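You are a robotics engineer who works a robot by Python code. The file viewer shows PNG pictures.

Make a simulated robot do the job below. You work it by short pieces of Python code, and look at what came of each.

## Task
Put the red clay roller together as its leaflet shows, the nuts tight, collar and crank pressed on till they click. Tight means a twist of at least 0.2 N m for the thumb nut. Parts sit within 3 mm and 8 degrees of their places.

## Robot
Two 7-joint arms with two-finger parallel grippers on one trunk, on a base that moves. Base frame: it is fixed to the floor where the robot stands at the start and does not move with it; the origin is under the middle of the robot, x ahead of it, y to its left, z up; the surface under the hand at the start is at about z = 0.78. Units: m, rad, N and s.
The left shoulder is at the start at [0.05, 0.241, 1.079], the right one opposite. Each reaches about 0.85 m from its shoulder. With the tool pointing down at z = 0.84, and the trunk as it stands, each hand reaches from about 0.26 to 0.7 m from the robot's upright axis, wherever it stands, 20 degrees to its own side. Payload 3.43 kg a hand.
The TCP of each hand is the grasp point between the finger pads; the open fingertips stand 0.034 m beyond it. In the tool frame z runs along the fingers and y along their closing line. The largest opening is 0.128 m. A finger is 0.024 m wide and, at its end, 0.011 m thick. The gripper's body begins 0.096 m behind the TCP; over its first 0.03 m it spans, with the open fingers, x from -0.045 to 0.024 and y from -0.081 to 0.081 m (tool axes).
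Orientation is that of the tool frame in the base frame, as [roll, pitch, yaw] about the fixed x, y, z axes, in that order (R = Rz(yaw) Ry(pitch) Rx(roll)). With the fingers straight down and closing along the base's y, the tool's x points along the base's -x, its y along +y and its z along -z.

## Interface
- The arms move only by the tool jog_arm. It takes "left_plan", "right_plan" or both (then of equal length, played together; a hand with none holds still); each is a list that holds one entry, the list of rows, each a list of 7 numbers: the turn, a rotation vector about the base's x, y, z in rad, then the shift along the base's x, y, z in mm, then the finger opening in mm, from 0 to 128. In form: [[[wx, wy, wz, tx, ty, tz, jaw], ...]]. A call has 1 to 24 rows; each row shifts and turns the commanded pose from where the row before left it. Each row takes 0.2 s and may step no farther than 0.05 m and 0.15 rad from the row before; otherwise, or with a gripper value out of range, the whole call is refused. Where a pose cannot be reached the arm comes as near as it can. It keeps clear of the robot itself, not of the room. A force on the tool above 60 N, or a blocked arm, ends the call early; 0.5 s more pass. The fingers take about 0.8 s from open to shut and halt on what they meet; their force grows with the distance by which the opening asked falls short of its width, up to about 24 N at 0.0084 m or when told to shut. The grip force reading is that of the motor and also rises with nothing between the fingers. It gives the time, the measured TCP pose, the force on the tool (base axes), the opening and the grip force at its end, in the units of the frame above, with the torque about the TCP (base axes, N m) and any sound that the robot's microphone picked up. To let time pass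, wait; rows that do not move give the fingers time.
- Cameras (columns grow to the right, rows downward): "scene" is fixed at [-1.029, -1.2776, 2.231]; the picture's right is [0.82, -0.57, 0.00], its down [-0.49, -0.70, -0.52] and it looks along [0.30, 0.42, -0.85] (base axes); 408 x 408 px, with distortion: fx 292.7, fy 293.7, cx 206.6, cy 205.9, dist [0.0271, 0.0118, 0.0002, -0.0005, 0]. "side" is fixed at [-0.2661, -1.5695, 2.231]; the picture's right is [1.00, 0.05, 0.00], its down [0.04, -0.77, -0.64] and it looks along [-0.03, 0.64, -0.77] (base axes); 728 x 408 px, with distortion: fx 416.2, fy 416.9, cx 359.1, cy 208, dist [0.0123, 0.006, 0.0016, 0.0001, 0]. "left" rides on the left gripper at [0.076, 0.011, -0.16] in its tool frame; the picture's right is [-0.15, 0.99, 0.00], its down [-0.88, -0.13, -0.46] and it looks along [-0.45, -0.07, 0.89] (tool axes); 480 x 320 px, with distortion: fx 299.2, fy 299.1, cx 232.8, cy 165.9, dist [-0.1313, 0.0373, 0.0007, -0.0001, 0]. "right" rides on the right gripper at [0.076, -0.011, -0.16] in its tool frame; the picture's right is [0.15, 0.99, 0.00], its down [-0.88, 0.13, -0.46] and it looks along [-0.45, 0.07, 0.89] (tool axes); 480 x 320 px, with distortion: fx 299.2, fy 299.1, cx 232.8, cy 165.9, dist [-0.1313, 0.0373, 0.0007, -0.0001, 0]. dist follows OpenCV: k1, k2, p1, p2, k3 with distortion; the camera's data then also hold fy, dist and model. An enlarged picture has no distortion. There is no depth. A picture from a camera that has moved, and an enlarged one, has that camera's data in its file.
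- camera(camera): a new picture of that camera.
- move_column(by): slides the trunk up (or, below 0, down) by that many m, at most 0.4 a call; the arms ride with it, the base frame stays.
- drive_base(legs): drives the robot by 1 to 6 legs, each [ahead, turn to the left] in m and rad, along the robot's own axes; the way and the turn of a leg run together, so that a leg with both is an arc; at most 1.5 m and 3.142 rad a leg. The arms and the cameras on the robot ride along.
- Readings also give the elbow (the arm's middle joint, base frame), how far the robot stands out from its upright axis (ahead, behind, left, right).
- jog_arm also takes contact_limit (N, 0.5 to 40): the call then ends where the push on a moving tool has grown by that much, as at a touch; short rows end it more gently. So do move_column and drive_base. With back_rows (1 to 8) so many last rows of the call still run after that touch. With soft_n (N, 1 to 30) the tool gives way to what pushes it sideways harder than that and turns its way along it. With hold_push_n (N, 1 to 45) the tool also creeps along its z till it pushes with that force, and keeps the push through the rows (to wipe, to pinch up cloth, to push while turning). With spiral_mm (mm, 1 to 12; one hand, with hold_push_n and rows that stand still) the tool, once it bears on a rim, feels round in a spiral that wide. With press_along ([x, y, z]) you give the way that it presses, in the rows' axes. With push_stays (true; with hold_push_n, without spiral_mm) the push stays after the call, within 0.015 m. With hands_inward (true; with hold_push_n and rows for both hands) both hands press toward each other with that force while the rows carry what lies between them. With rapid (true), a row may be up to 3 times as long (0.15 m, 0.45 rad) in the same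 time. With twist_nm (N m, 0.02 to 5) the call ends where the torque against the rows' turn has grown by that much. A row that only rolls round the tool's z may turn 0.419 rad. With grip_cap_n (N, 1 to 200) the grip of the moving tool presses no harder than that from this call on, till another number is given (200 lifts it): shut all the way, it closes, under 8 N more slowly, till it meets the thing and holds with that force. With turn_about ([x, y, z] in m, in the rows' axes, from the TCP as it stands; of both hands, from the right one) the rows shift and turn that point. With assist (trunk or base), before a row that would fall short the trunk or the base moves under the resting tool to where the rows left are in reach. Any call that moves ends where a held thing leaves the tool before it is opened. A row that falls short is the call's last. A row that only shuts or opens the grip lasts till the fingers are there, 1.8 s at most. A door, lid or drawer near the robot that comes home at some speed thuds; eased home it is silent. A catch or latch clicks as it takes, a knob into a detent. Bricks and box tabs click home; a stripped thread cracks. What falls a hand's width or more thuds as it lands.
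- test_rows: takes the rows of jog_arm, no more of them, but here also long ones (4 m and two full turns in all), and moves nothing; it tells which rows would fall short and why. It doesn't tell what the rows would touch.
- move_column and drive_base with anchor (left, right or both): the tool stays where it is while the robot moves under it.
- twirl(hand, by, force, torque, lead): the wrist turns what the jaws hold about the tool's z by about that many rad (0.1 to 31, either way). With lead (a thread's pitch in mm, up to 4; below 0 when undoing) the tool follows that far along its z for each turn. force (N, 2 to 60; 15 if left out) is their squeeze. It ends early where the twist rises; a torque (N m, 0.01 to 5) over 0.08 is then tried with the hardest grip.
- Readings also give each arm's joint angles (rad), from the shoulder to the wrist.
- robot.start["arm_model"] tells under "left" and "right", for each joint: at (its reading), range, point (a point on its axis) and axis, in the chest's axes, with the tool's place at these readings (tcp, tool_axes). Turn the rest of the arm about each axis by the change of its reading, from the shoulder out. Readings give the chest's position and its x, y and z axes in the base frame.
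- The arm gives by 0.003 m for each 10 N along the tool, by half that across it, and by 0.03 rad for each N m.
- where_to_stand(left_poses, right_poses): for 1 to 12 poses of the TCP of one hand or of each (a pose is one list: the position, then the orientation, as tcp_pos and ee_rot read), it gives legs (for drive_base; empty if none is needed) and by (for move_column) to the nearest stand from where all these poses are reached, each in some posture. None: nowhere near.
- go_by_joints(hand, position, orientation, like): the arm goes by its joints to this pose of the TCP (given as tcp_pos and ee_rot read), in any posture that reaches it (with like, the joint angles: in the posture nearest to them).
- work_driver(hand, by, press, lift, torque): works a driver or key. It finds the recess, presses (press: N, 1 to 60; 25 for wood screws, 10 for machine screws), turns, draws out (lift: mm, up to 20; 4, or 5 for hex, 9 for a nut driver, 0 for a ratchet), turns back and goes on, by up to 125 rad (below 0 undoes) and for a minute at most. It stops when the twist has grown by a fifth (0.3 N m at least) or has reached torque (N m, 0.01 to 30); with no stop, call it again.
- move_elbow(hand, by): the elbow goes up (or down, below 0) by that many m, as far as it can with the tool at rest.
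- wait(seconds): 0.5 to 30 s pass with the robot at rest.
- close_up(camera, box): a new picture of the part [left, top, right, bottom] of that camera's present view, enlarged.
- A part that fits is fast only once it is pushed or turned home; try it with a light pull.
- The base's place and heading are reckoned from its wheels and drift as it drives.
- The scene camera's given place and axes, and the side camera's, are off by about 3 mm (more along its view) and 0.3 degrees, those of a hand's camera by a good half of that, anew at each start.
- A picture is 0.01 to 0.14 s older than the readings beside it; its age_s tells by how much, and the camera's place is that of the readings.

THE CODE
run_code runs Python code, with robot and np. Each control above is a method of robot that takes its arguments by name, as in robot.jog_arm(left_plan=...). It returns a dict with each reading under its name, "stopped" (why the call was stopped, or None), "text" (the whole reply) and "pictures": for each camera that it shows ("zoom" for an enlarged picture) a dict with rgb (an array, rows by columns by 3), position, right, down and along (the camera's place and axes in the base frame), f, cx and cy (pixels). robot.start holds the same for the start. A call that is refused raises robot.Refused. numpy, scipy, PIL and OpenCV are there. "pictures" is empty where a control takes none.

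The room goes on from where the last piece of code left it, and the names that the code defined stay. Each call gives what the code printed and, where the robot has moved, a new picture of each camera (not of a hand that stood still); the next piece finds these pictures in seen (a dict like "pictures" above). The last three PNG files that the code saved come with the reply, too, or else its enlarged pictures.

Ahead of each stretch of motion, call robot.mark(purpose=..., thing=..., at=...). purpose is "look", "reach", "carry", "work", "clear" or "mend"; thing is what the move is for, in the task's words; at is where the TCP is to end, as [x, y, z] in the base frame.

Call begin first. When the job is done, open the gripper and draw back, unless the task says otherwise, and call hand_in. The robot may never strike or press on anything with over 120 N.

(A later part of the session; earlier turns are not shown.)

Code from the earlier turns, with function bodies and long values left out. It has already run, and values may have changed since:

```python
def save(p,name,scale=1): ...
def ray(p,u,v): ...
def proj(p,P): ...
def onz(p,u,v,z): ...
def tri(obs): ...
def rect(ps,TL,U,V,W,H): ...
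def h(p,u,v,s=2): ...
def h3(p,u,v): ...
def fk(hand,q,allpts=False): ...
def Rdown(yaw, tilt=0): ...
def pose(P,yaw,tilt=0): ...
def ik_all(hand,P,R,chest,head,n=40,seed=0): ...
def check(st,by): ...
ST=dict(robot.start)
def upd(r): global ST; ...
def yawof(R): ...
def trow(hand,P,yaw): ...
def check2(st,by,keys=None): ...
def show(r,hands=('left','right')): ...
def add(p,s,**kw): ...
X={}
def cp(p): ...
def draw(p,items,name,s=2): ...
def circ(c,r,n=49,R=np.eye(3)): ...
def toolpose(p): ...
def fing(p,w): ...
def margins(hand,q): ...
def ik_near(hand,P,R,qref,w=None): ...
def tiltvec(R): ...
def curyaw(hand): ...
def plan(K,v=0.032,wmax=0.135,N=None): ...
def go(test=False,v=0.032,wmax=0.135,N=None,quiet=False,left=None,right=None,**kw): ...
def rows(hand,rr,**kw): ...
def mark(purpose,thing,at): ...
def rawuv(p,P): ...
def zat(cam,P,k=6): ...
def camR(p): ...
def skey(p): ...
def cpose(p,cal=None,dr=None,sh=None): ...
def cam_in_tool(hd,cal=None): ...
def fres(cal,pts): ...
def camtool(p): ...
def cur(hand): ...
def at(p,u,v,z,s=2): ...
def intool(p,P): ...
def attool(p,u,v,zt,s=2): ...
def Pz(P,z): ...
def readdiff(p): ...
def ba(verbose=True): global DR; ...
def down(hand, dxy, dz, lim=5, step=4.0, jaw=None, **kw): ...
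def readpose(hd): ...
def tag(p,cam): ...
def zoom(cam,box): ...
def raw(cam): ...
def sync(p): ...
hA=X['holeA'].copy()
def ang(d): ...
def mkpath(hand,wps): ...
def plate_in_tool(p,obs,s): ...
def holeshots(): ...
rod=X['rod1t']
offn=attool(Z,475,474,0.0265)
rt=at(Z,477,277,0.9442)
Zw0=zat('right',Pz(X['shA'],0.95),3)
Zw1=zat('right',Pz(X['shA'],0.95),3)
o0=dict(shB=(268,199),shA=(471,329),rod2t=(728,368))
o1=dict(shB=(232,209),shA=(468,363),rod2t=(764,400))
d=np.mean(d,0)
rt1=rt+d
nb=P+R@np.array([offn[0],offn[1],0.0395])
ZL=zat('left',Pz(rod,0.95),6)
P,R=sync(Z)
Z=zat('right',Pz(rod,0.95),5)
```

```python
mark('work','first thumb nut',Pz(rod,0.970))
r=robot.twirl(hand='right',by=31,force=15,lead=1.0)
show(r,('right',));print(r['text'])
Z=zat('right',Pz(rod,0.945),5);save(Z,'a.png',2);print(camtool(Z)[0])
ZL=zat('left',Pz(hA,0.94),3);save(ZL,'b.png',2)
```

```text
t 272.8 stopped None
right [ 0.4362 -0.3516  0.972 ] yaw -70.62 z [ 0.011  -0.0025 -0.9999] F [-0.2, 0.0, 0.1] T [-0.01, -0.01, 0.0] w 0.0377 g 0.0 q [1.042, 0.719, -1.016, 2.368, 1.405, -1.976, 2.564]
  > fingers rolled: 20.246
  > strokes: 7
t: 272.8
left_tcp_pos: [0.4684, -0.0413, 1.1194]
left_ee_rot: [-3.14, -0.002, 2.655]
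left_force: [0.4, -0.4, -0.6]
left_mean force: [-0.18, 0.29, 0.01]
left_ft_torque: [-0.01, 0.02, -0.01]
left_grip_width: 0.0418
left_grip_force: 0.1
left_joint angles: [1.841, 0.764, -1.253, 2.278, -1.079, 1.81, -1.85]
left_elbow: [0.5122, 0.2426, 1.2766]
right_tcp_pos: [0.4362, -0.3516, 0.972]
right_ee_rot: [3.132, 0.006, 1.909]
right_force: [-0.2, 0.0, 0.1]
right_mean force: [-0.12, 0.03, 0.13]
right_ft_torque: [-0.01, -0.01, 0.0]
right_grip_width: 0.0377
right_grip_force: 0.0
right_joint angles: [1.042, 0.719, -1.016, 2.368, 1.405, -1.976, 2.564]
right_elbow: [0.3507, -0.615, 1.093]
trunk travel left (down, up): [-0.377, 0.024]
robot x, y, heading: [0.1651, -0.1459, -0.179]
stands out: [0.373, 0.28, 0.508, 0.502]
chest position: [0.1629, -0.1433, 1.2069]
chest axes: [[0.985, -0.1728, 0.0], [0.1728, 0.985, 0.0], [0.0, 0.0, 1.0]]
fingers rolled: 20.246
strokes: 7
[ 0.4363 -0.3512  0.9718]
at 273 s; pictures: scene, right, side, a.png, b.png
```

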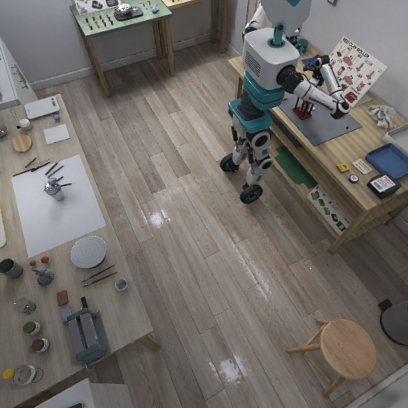

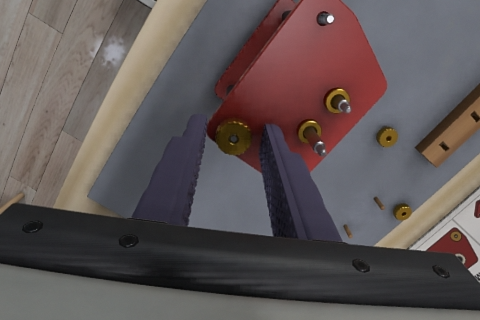

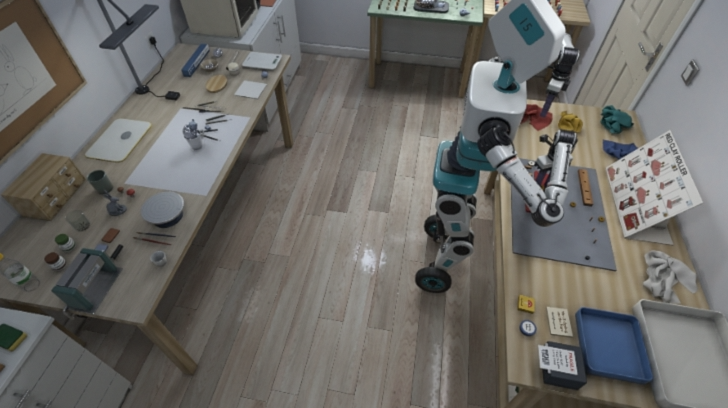

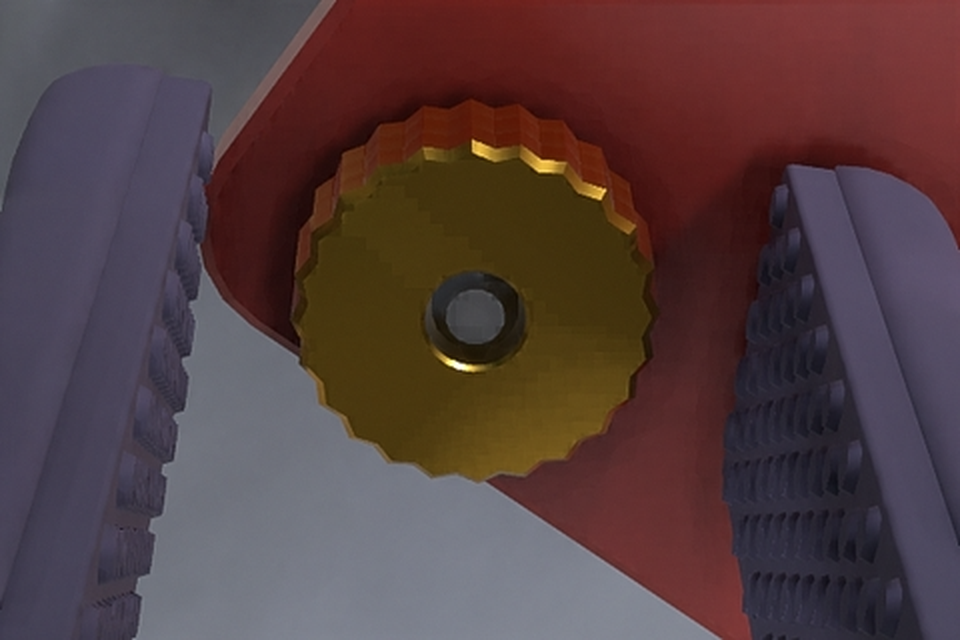

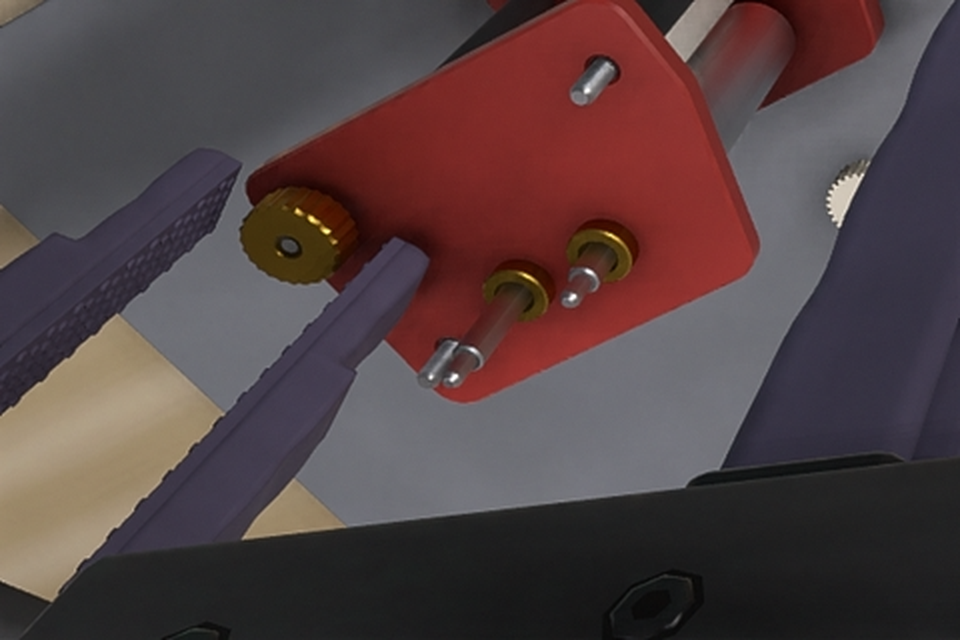

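```python
def tri2(obs):
    A=np.zeros((3,3));b=np.zeros(3)
    for p,u,v in obs:
        a0=at(p,u,v,0.9);a1=at(p,u,v,1.0);d=(a1-a0)/np.linalg.norm(a1-a0);M=np.eye(3)-np.outer(d,d);A+=M;b+=M@a0
    return np.linalg.solve(A,b)
print('nut top',tri2([(Z,475.5,321),(ZL,287,245)]),'rod tip',tri2([(Z,475,316),(ZL,289,245)]))
for k,(u,v) in dict(rod3t=(579,97),shA=(452,381),shB=(569,300)).items(): print(k,at(ZL,u,v,X[k][2])-X[k])
r=robot.twirl(hand='right',by=20,force=15,lead=1.0)
show(r,('right',))
Z=zat('right',Pz(rod,0.945),5);save(Z,'a.png',2);print(camtool(Z)[0])
ZL=zat('left',Pz(hA,0.94),3);save(ZL,'b.png',2)
```

```text
nut top [ 0.4365 -0.3513  0.9442] rod tip [ 0.4366 -0.3512  0.9438]
rod3t [-0.0004  0.0001  0.    ]
shA [-0.0002  0.0013  0.    ]
shB [-0.0005  0.0002  0.    ]
t 314.7 stopped it turns too hard, or the strokes slip, at about 0.20 N m
right [ 0.4378 -0.3511  0.9696] yaw 55.44 z [ 0.0163 -0.0003 -0.9999] F [-1.0, 0.7, 1.0] T [-0.02, 0.01, -0.01] w 0.0373 g 0.1 q [1.096, 0.75, -1.079, 2.377, 1.421, -1.915, 0.37]
  > fingers rolled: 7.226
  > strokes: 5
  > stopped: it turns too hard, or the strokes slip, at about 0.20 N m
[ 0.4372 -0.3505  0.9702]
at 315 s; pictures: scene, right, side, a.png, b.png
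```

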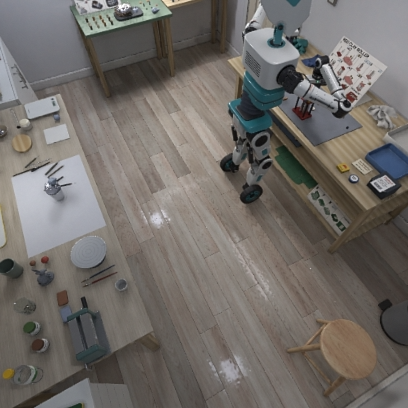

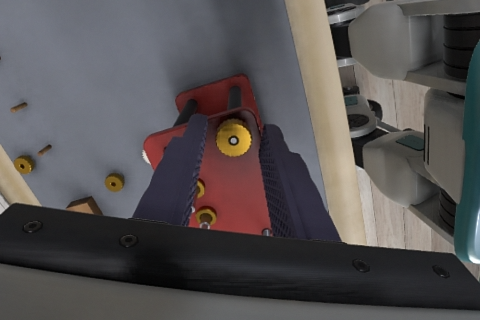

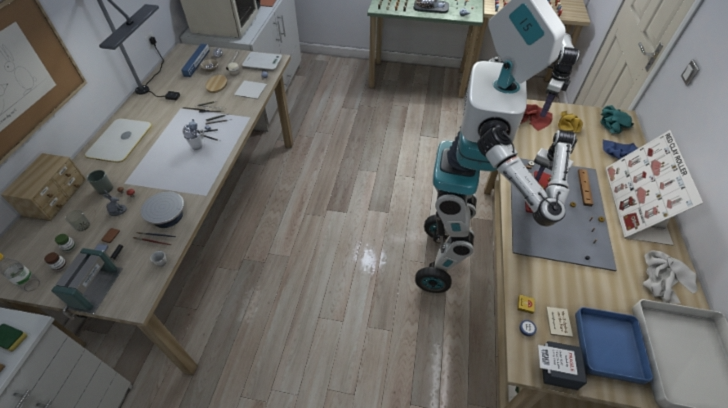

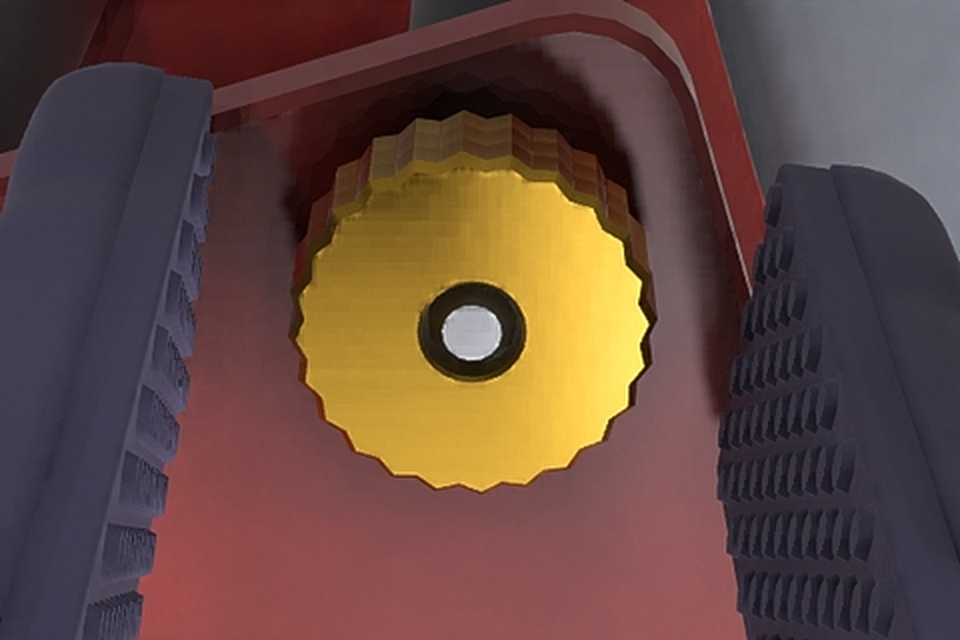

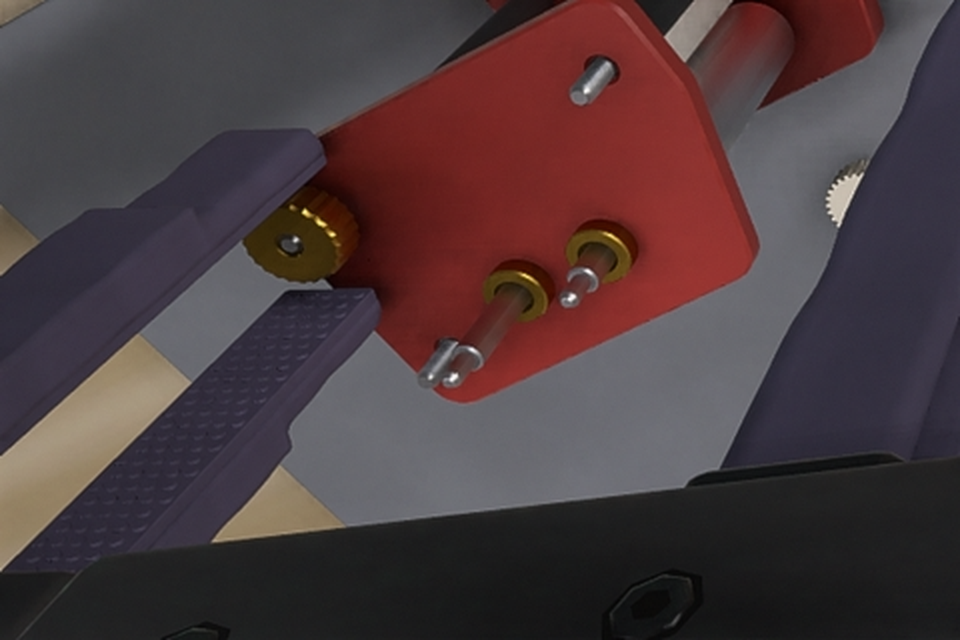

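```python
P,R=sync(Z)
print('nut top',tri2([(Z,472,331),(ZL,290,243)]),attool(Z,472,331,P[2]-0.9432))
w=np.cross(R[:,2],[0,0,-1])*0.8
r=rows('right',[[*w,0,0,0,30]],turn_about=list(map(float,R[:,2]*0.029)))
r=rows('right',[[0,0,0,0,0,0,0]],grip_cap_n=200)
Z0=zat('right',Pz(rod,0.945),5);save(Z0,'c.png',2)
r=rows('right',[[0,0,-0.03,0,0,0,0]]*8,twist_nm=0.3)
Z=zat('right',Pz(rod,0.945),5);save(Z,'a.png',2);print(camtool(Z)[0])
ZL=zat('left',Pz(hA,0.94),3);save(ZL,'b.png',2)
```

```text
nut top [ 0.4371 -0.3503  0.9441] [-0.0006  0.      0.027 ]
t 315.5 stopped None
right [ 0.4382 -0.3512  0.9695] yaw 55.50 z [ 0.0041 -0.0004 -1.    ] F [-0.6, 0.3, -0.2] T [-0.01, -0.05, -0.01] w 0.0303 g 0.1 q [1.122, 0.756, -1.108, 2.365, 1.436, -1.897, 0.368]
  > right joints allow a turn about the tool's z of: [2.618, -3.316]
t 316.3 stopped None
right [ 0.4381 -0.3511  0.9695] yaw 55.44 z [ 0.0035 -0.0012 -1.    ] F [-0.2, 0.1, 0.5] T [0.01, -0.01, 0.02] w 0.0235 g 24.6 q [1.122, 0.756, -1.108, 2.365, 1.436, -1.897, 0.368]
  > right joints allow a turn about the tool's z of: [2.618, -3.316]
t 319.5 stopped None
right [ 0.4382 -0.351   0.9695] yaw 41.92 z [ 0.0039 -0.0013 -1.    ] F [-1.6, 1.9, 0.9] T [0.1, 0.11, 0.12] w 0.0235 g 24.2 q [1.293, 0.805, -1.286, 2.365, 1.489, -1.763, 0.62]
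  > right joints allow a turn about the tool's z of: [2.269, -3.491]
[ 0.4378 -0.3506  0.9698]
at 319 s; pictures: scene, right, side, c.png, a.png, b.png
```

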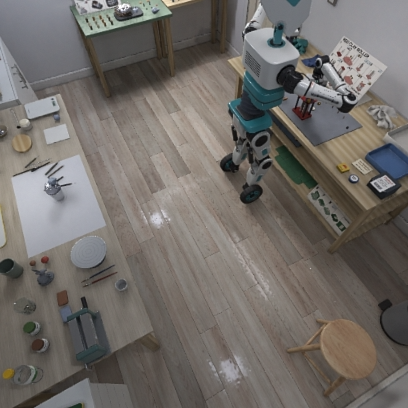

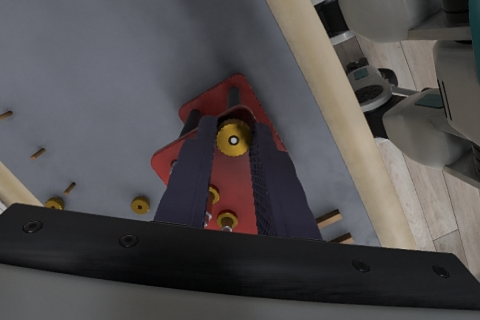

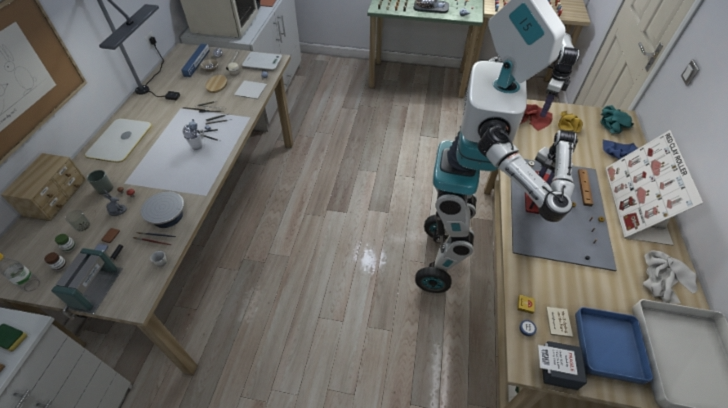

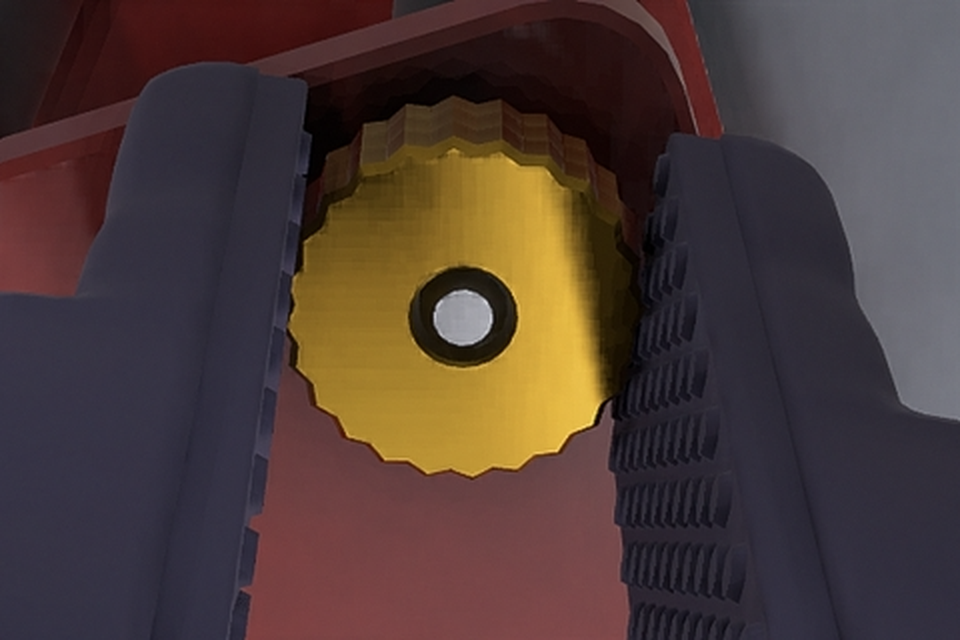

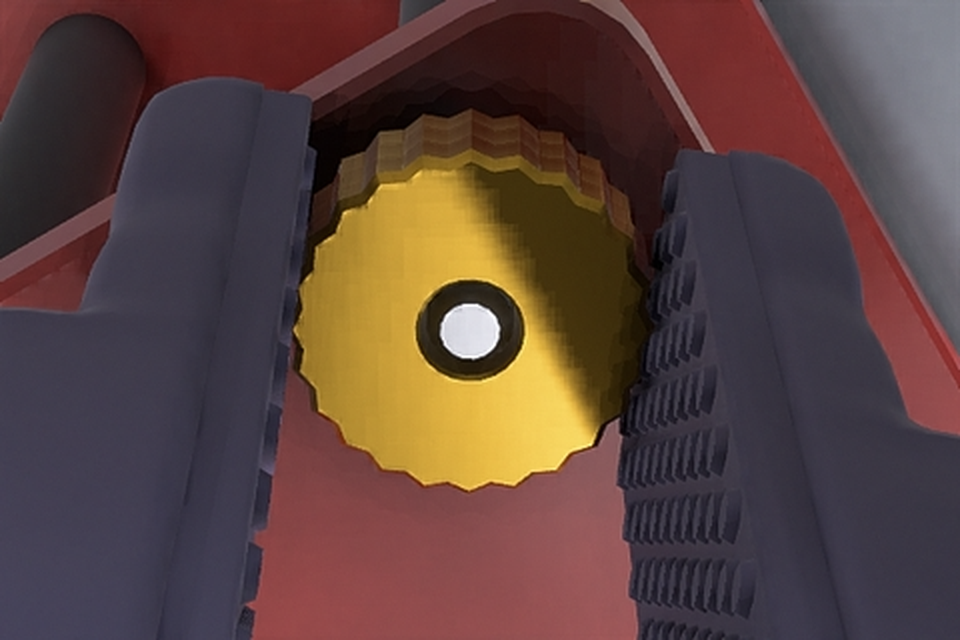

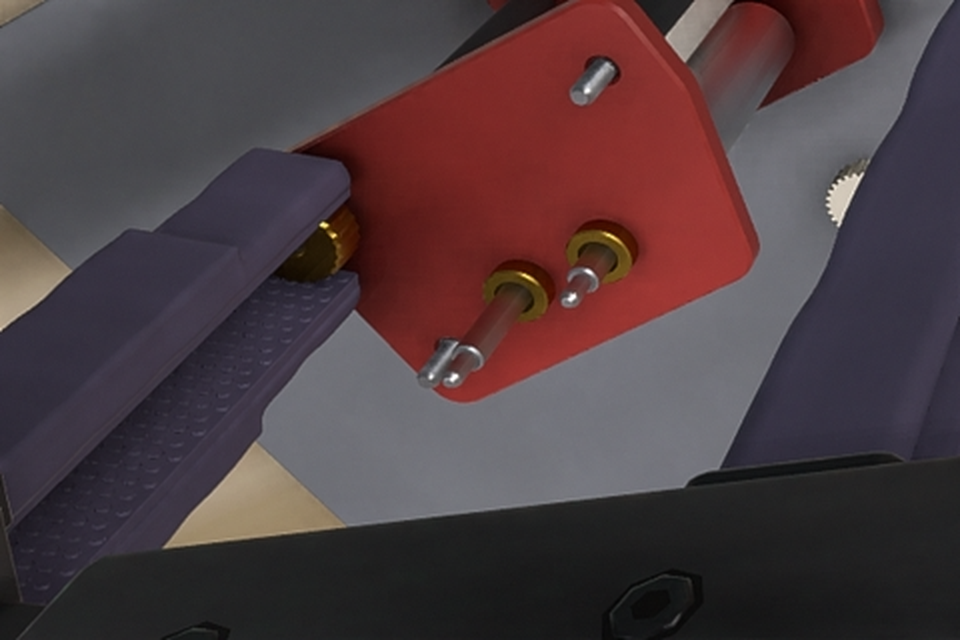

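```python
def knurl(p,u,v,z,rad=0.0119,n=24):
    # phase of the knurl teeth of a nut's top face, in world axes (deg, modulo 15)
    c=at(p,u,v,z);q=cp(p);im=np.asarray(p['rgb']).astype(float)
    th=np.radians(np.arange(0,360,0.5));out=[]
    from scipy.ndimage import map_coordinates
    sig=0
    for rr in (rad-0.0002,rad,rad+0.0002):
        uv=proj(q,c+np.c_[np.cos(th),np.sin(th),0*th]*rr)
        sig=sig+map_coordinates(im[...,1]-im[...,2],[uv[:,1],uv[:,0]],order=1)
    return c,th,sig
for p,(u,v) in((Z0,(463,317)),(Z,(470,330))):
    c_,th,sig=knurl(p,u,v,0.9435,0.0117)
    P_,R_=camtool(p);a0=np.arctan2(R_[1,0],R_[0,0])
    out=[]
    for cen in(a0,a0+np.pi):
        wgt=np.exp(-((np.angle(np.exp(1j*(th-cen))))/0.6)**2);s_=sig-np.convolve(np.r_[sig[-15:],sig,sig[:14]],np.ones(30)/30,'valid')
        f=np.sum(wgt*s_*np.exp(24j*th));out.append((round(np.degrees(np.angle(f))/24%15,2),round(abs(f))))
    print(yawof(R_),out)
for i in range(2):
    r=robot.wait(seconds=0.5);upd(r);print(r['t'],r['right_ft_torque'],r['right_mean force'])
```

```text
55.4909470732832 [(np.float64(7.16), 1114), (np.float64(6.91), 5444)]
42.01040365816894 [(np.float64(10.68), 460), (np.float64(4.98), 6088)]
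320.0 [-0.01, 0.03, -0.03] [-2.74, 1.85, 0.3]
320.5 [0.01, -0.01, -0.01] [-2.53, 1.72, 0.09]
at 320 s; pictures: scene, side
```

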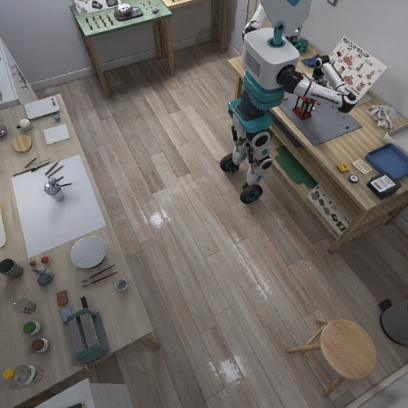

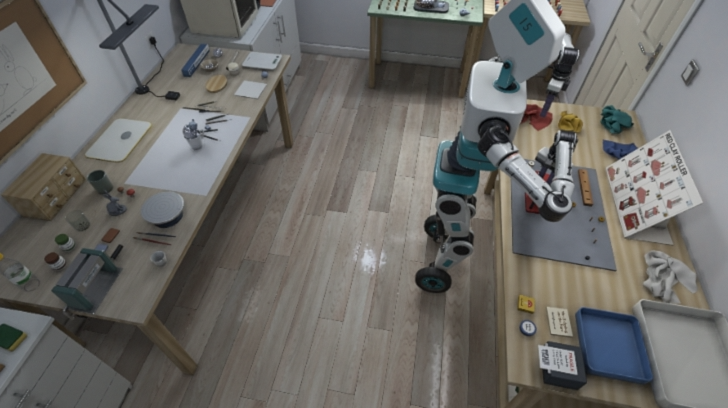

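```python
def kph(p,u,v,z=0.9435):
    c_,th,sig=knurl(p,u,v,z,0.0117)
    P_,R_=camtool(p);a0=np.arctan2(R_[1,0],R_[0,0])+np.pi
    wgt=np.exp(-((np.angle(np.exp(1j*(th-a0))))/0.8)**2);s_=sig-np.convolve(np.r_[sig[-15:],sig,sig[:14]],np.ones(30)/30,'valid')
    f=np.sum(wgt*s_*np.exp(24j*th));return round(np.degrees(np.angle(f))/24%15,2),round(abs(f))
print(kph(Z,470,330))
r=rows('right',[[0,0,-0.11,0,0,0,0]]*4,twist_nm=0.3)
Z=zat('right',Pz(rod,0.945),5);save(Z,'a.png',2);print(camtool(Z)[0])
ZL=zat('left',Pz(hA,0.94),3);save(ZL,'b.png',2)
```

```text
(np.float64(4.98), 7815)
t 322.3 stopped None
right [ 0.4376 -0.3514  0.9709] yaw 16.99 z [ 0.0036 -0.0016 -1.    ] F [-0.6, -0.8, -0.6] T [0.01, 0.02, 0.14] w 0.0235 g 24.3 q [1.278, 0.798, -1.271, 2.363, 1.484, -1.775, 1.054]
  > right joints allow a turn about the tool's z of: [1.92, -4.014]
[ 0.4377 -0.3513  0.9704]
at 322 s; pictures: scene, right, side, a.png, b.png
```

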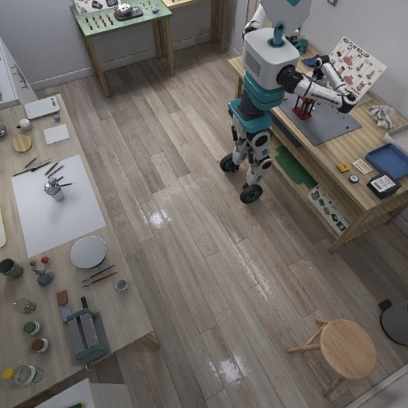

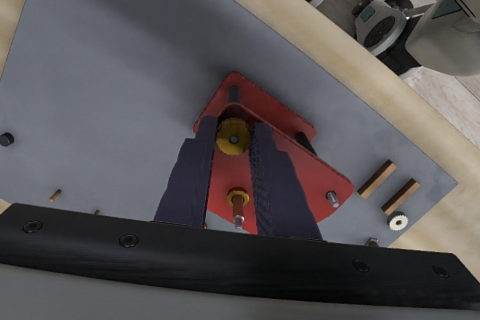

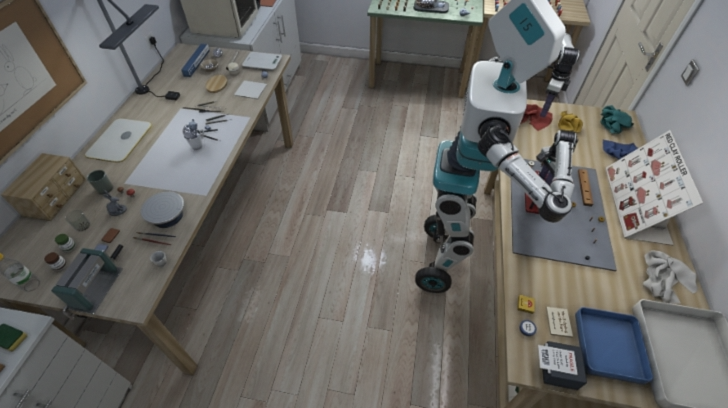

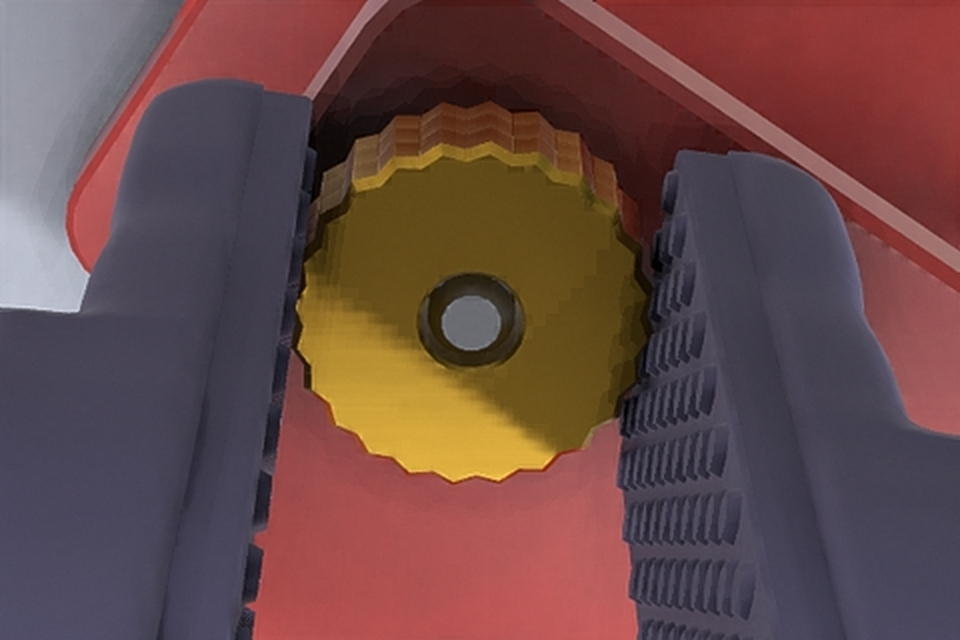

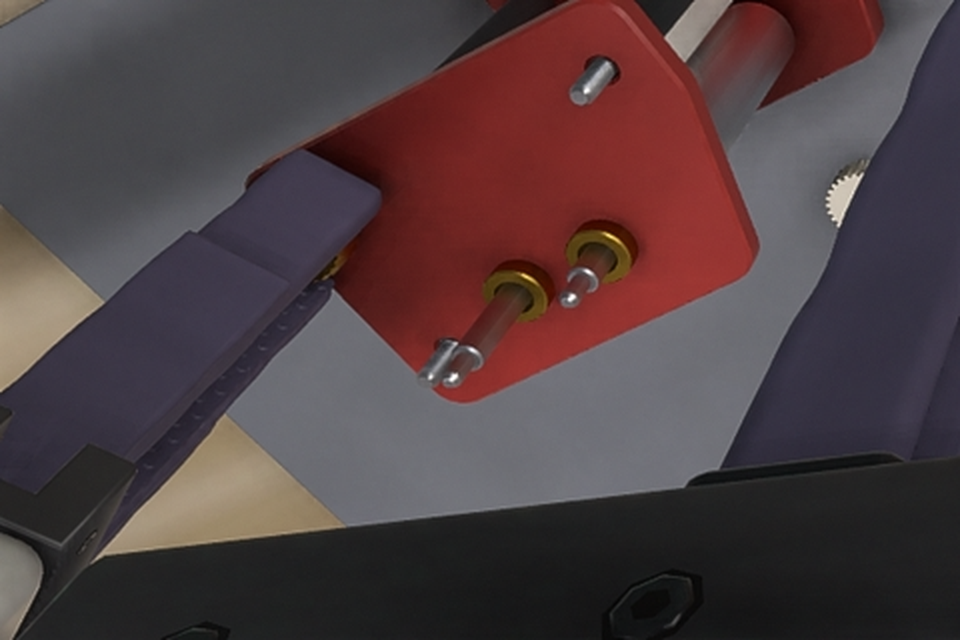

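```python
print(kph(Z,471,320),yawof(camtool(Z)[1]))
print(r['text'])
print({k:v for k,v in robot.start.items() if k not in ('pictures','arm_model','text')}.keys())
```

```text
(np.float64(4.63), 7221) 17.004131462652307
t: 322.3
left_tcp_pos: [0.4684, -0.0413, 1.1194]
left_ee_rot: [-3.14, -0.002, 2.655]
left_force: [0.0, 0.7, -1.3]
left_ft_torque: [0.01, 0.01, -0.02]
left_grip_width: 0.0418
left_grip_force: 0.1
left_joint angles: [1.84, 0.766, -1.255, 2.278, -1.08, 1.808, -1.85]
left_elbow: [0.5106, 0.2424, 1.2779]
right_tcp_pos: [0.4376, -0.3514, 0.9709]
right_ee_rot: [-3.139, 0.003, -2.845]
right_force: [-0.6, -0.8, -0.6]
right_ft_torque: [0.01, 0.02, 0.14]
right_grip_width: 0.0235
right_grip_force: 24.3
right_joint angles: [1.278, 0.798, -1.271, 2.363, 1.484, -1.775, 1.054]
right_elbow: [0.3531, -0.6332, 1.1467]
right joints allow a turn about the tool's z of: [1.92, -4.014]
trunk travel left (down, up): [-0.378, 0.023]
robot x, y, heading: [0.1651, -0.1459, -0.179]
stands out: [0.357, 0.28, 0.508, 0.516]
chest position: [0.1625, -0.1434, 1.2079]
chest axes: [[0.985, -0.1728, 0.0], [0.1728, 0.985, 0.0], [0.0, 0.0, 1.0]]
dict_keys(['stopped', 't', 'left_tcp_pos', 'left_ee_rot', 'left_force', 'left_ft_torque', 'left_grip_width', 'left_grip_force', 'left_joint angles', 'left_elbow', 'right_tcp_pos', 'right_ee_rot', 'right_force', 'right_ft_torque', 'right_grip_width', 'right_grip_force', 'right_joint angles', 'right_elbow', 'trunk travel left (down, up)', 'robot x, y, heading', 'stands out', 'chest position', 'chest axes'])
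at 322 s; pictures: none, as the robot has not moved
```

```python
r=robot.wait(seconds=0.6);upd(r);print(r['t'],r['right_ft_torque'],r['right_mean force'])
r=rows('right',[[0,0,-0.11,0,0,0,0]]*3,twist_nm=0.24)
Z=zat('right',Pz(rod,0.945),5);save(Z,'a.png',2);print(camtool(Z)[0])
```

```text
322.9 [0.0, 0.03, 0.11] [0.14, 0.02, 0.08]
t 323.8 stopped None
right [ 0.4371 -0.3514  0.971 ] yaw -1.98 z [-0.0002 -0.0046 -1.    ] F [0.1, 0.4, 0.2] T [-0.04, 0.02, 0.13] w 0.0235 g 23.9 q [1.267, 0.792, -1.26, 2.361, 1.484, -1.789, 1.388]
  > right joints allow a turn about the tool's z of: [1.571, -4.363]
[ 0.4371 -0.3505  0.9706]
at 324 s; pictures: scene, right, side, a.png
```

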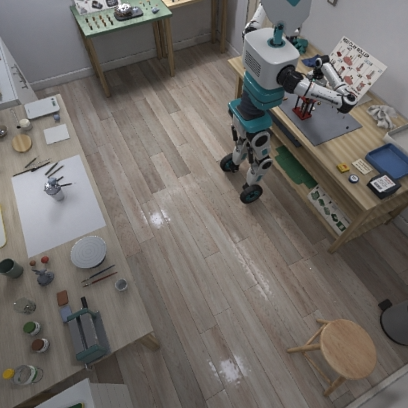

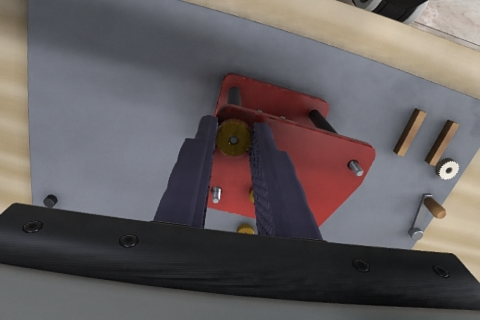

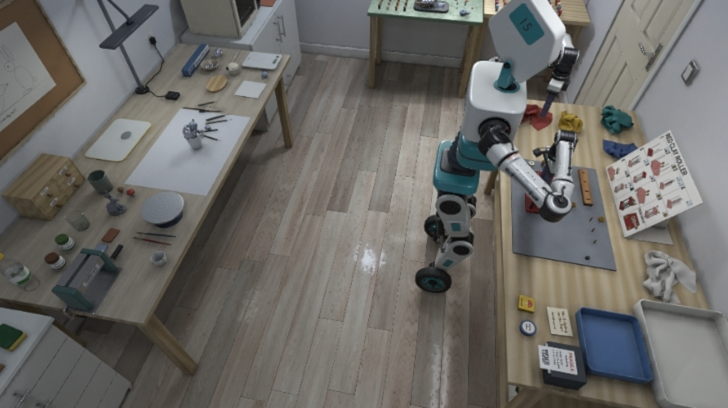

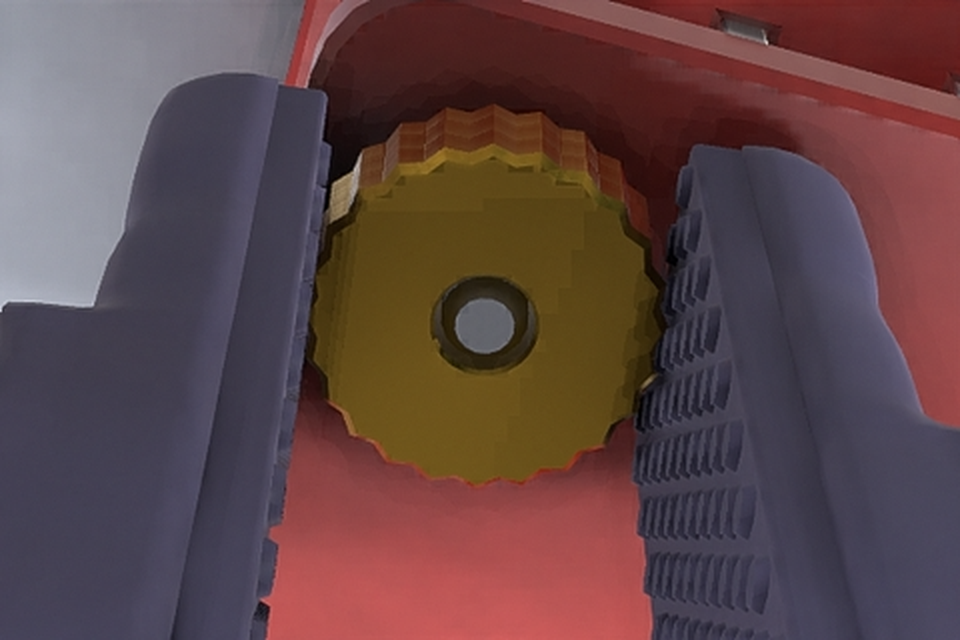

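```python
print(kph(Z,485,324))
r=rows('right',[[0,0,0,0,0,0,30],[0,0,0,0,0,0,30],[0,0,0,0,0,-3.2,30]])
print(camtool(raw('right'))[0])
r=robot.twirl(hand='right',by=0.8,force=24,torque=0.3,lead=1.0)
show(r,('right',))
Z=zat('right',Pz(rod,0.945),5);save(Z,'a.png',2);print(camtool(Z)[0])
ZL=zat('left',Pz(hA,0.94),3);save(ZL,'b.png',2)
```

```text
(np.float64(3.4), 3825)
t 325.1 stopped None
right [ 0.4371 -0.3499  0.9697] yaw -2.15 z [-0.0002 -0.0056 -1.    ] F [-0.4, 0.6, 0.1] T [0.01, -0.02, 0.02] w 0.0296 g 0.1 q [1.264, 0.792, -1.264, 2.361, 1.477, -1.785, 1.388]
  > right joints allow a turn about the tool's z of: [1.571, -4.363]
[ 0.4373 -0.3502  0.9692]
t 331.6 stopped None
right [ 0.4375 -0.3502  0.9696] yaw -47.88 z [ 0.0014 -0.0069 -1.    ] F [-0.2, 0.1, -0.4] T [-0.02, 0.04, -0.03] w 0.0377 g 0.0 q [1.129, 0.754, -1.122, 2.36, 1.433, -1.892, 2.175]
  > fingers rolled: 0.803
  > strokes: 1
[ 0.4376 -0.3508  0.9692]
at 332 s; pictures: scene, right, side, a.png, b.png
```

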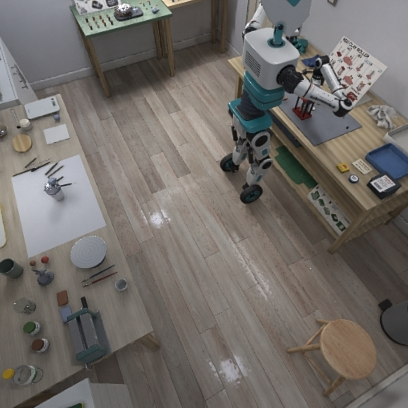

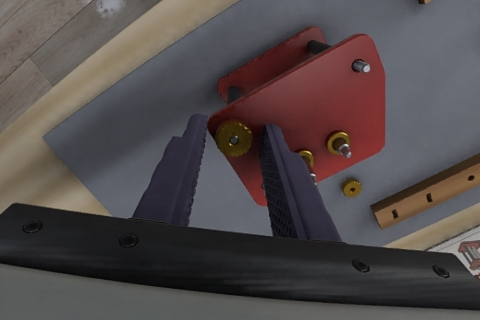

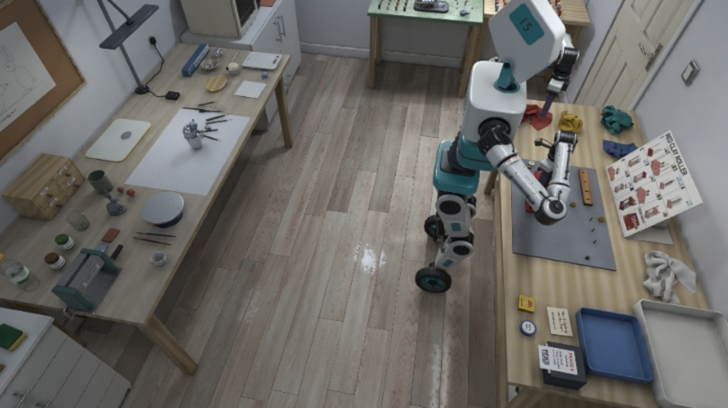

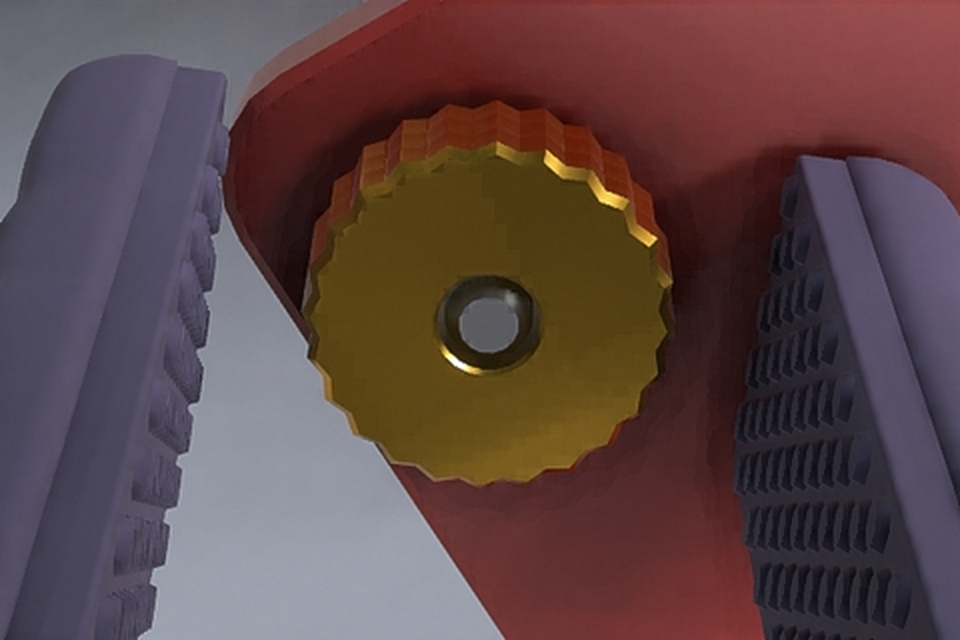

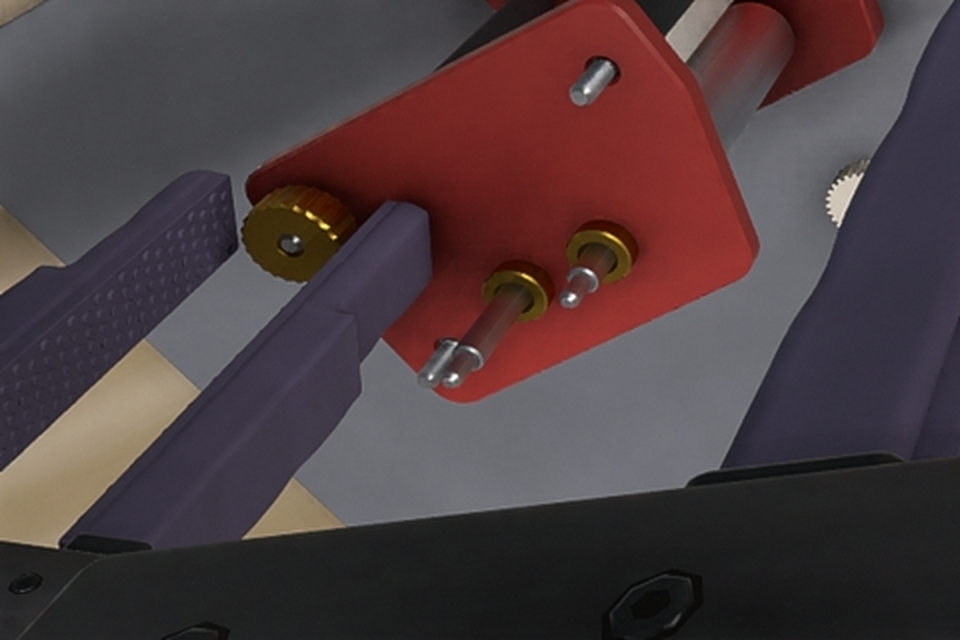

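```python
print(kph(Z,489,324))
r=rows('right',[[0,0,0,0,0,-2.2,30],[0,0,0,0,0,0,0]],grip_cap_n=200)
if ST['right_grip_force']<20: r=rows('right',[[0,0,0,0,0,0,0]])
print(camtool(raw('right'))[0])
r=rows('right',[[0,0,-0.09,0,0,0,0]]*3,twist_nm=0.22)
Z=zat('right',Pz(rod,0.945),5);save(Z,'a.png',2);print(camtool(Z)[0])
```

```text
(np.float64(2.68), 3935)
t 332.5 stopped None
right [ 0.4374 -0.3511  0.9665] yaw -47.88 z [ 0.0028 -0.0055 -1.    ] F [2.0, 2.0, 0.2] T [0.05, -0.01, 0.02] w 0.0236 g 23.9 q [1.154, 0.768, -1.154, 2.361, 1.436, -1.866, 2.175]
  > right joints allow a turn about the tool's z of: [0.873, -5.061]
[ 0.4371 -0.3508  0.9663]
t 333.8 stopped None
right [ 0.4378 -0.3527  0.9657] yaw -63.17 z [-0.0005 -0.007  -1.    ] F [-1.7, -2.0, -0.1] T [-0.03, -0.02, 0.18] w 0.0232 g 24.2 q [1.255, 0.796, -1.269, 2.358, 1.463, -1.782, 2.445]
  > right joints allow a turn about the tool's z of: [0.524, -5.411]
[ 0.4381 -0.352   0.9658]
at 334 s; pictures: scene, right, side, a.png
```

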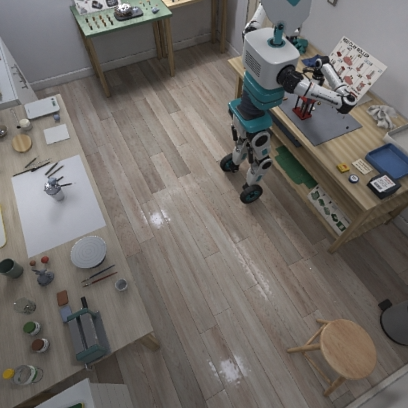

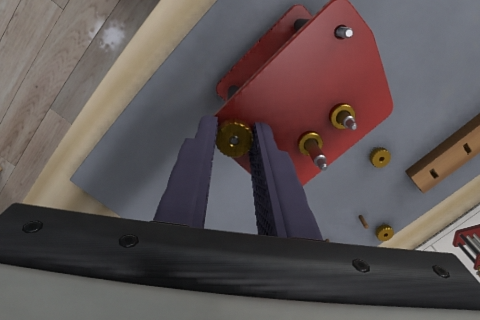

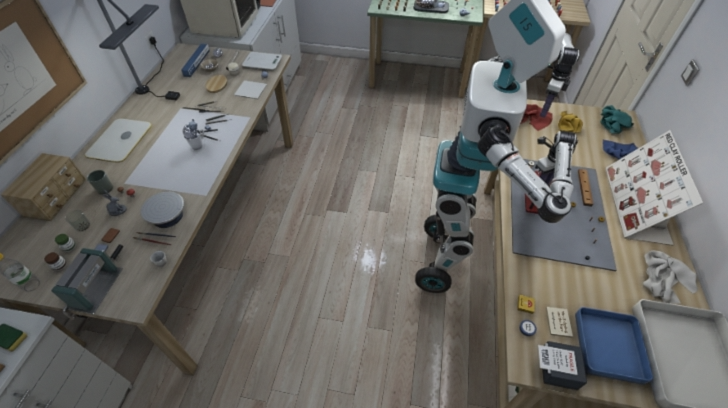

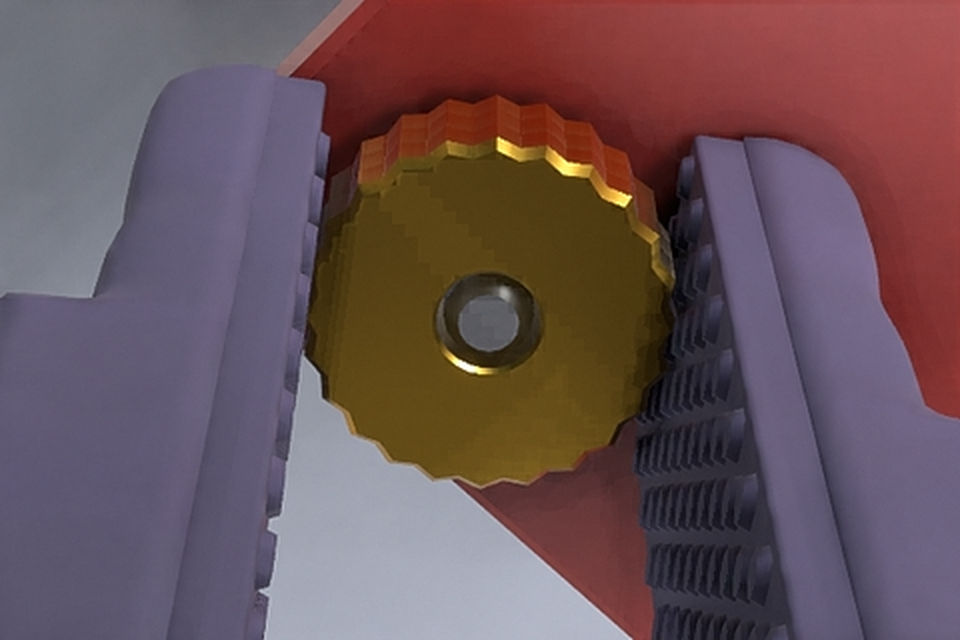

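```python
print(kph(Z,489,323))
for i in range(6):
    r=robot.wait(seconds=0.5);upd(r);print(r['t'],r['right_ft_torque'],r['right_mean force'],r['right_grip_width'],r['right_joint angles'])
Z=zat('right',Pz(rod,0.945),6);save(Z,'a.png',2);print(camtool(Z)[0])
ZL=zat('left',Pz(rod,0.94),6);save(ZL,'b.png',2)
```

```text
(np.float64(1.98), 3900)
334.3 [-0.01, 0.0, 0.11] [-1.89, -1.8, 0.68] 0.0232 [1.253, 0.796, -1.269, 2.358, 1.463, -1.782, 2.447]
334.8 [0.02, -0.06, 0.09] [-1.91, -1.9, 0.32] 0.0232 [1.253, 0.796, -1.269, 2.358, 1.463, -1.782, 2.447]
335.3 [0.0, -0.01, 0.09] [-2.18, -1.94, 0.33] 0.0232 [1.253, 0.796, -1.269, 2.358, 1.463, -1.782, 2.447]
335.8 [-0.01, 0.0, 0.08] [-1.63, -2.02, 0.32] 0.0232 [1.253, 0.796, -1.269, 2.358, 1.463, -1.782, 2.449]
336.3 [-0.01, -0.03, 0.07] [-1.79, -2.15, 0.21] 0.0232 [1.253, 0.796, -1.269, 2.358, 1.463, -1.782, 2.449]
336.8 [0.02, 0.0, 0.1] [-1.8, -1.49, 0.14] 0.0232 [1.253, 0.796, -1.269, 2.358, 1.463, -1.782, 2.449]
[ 0.4381 -0.352   0.9658]
at 337 s; pictures: scene, side, a.png, b.png
```

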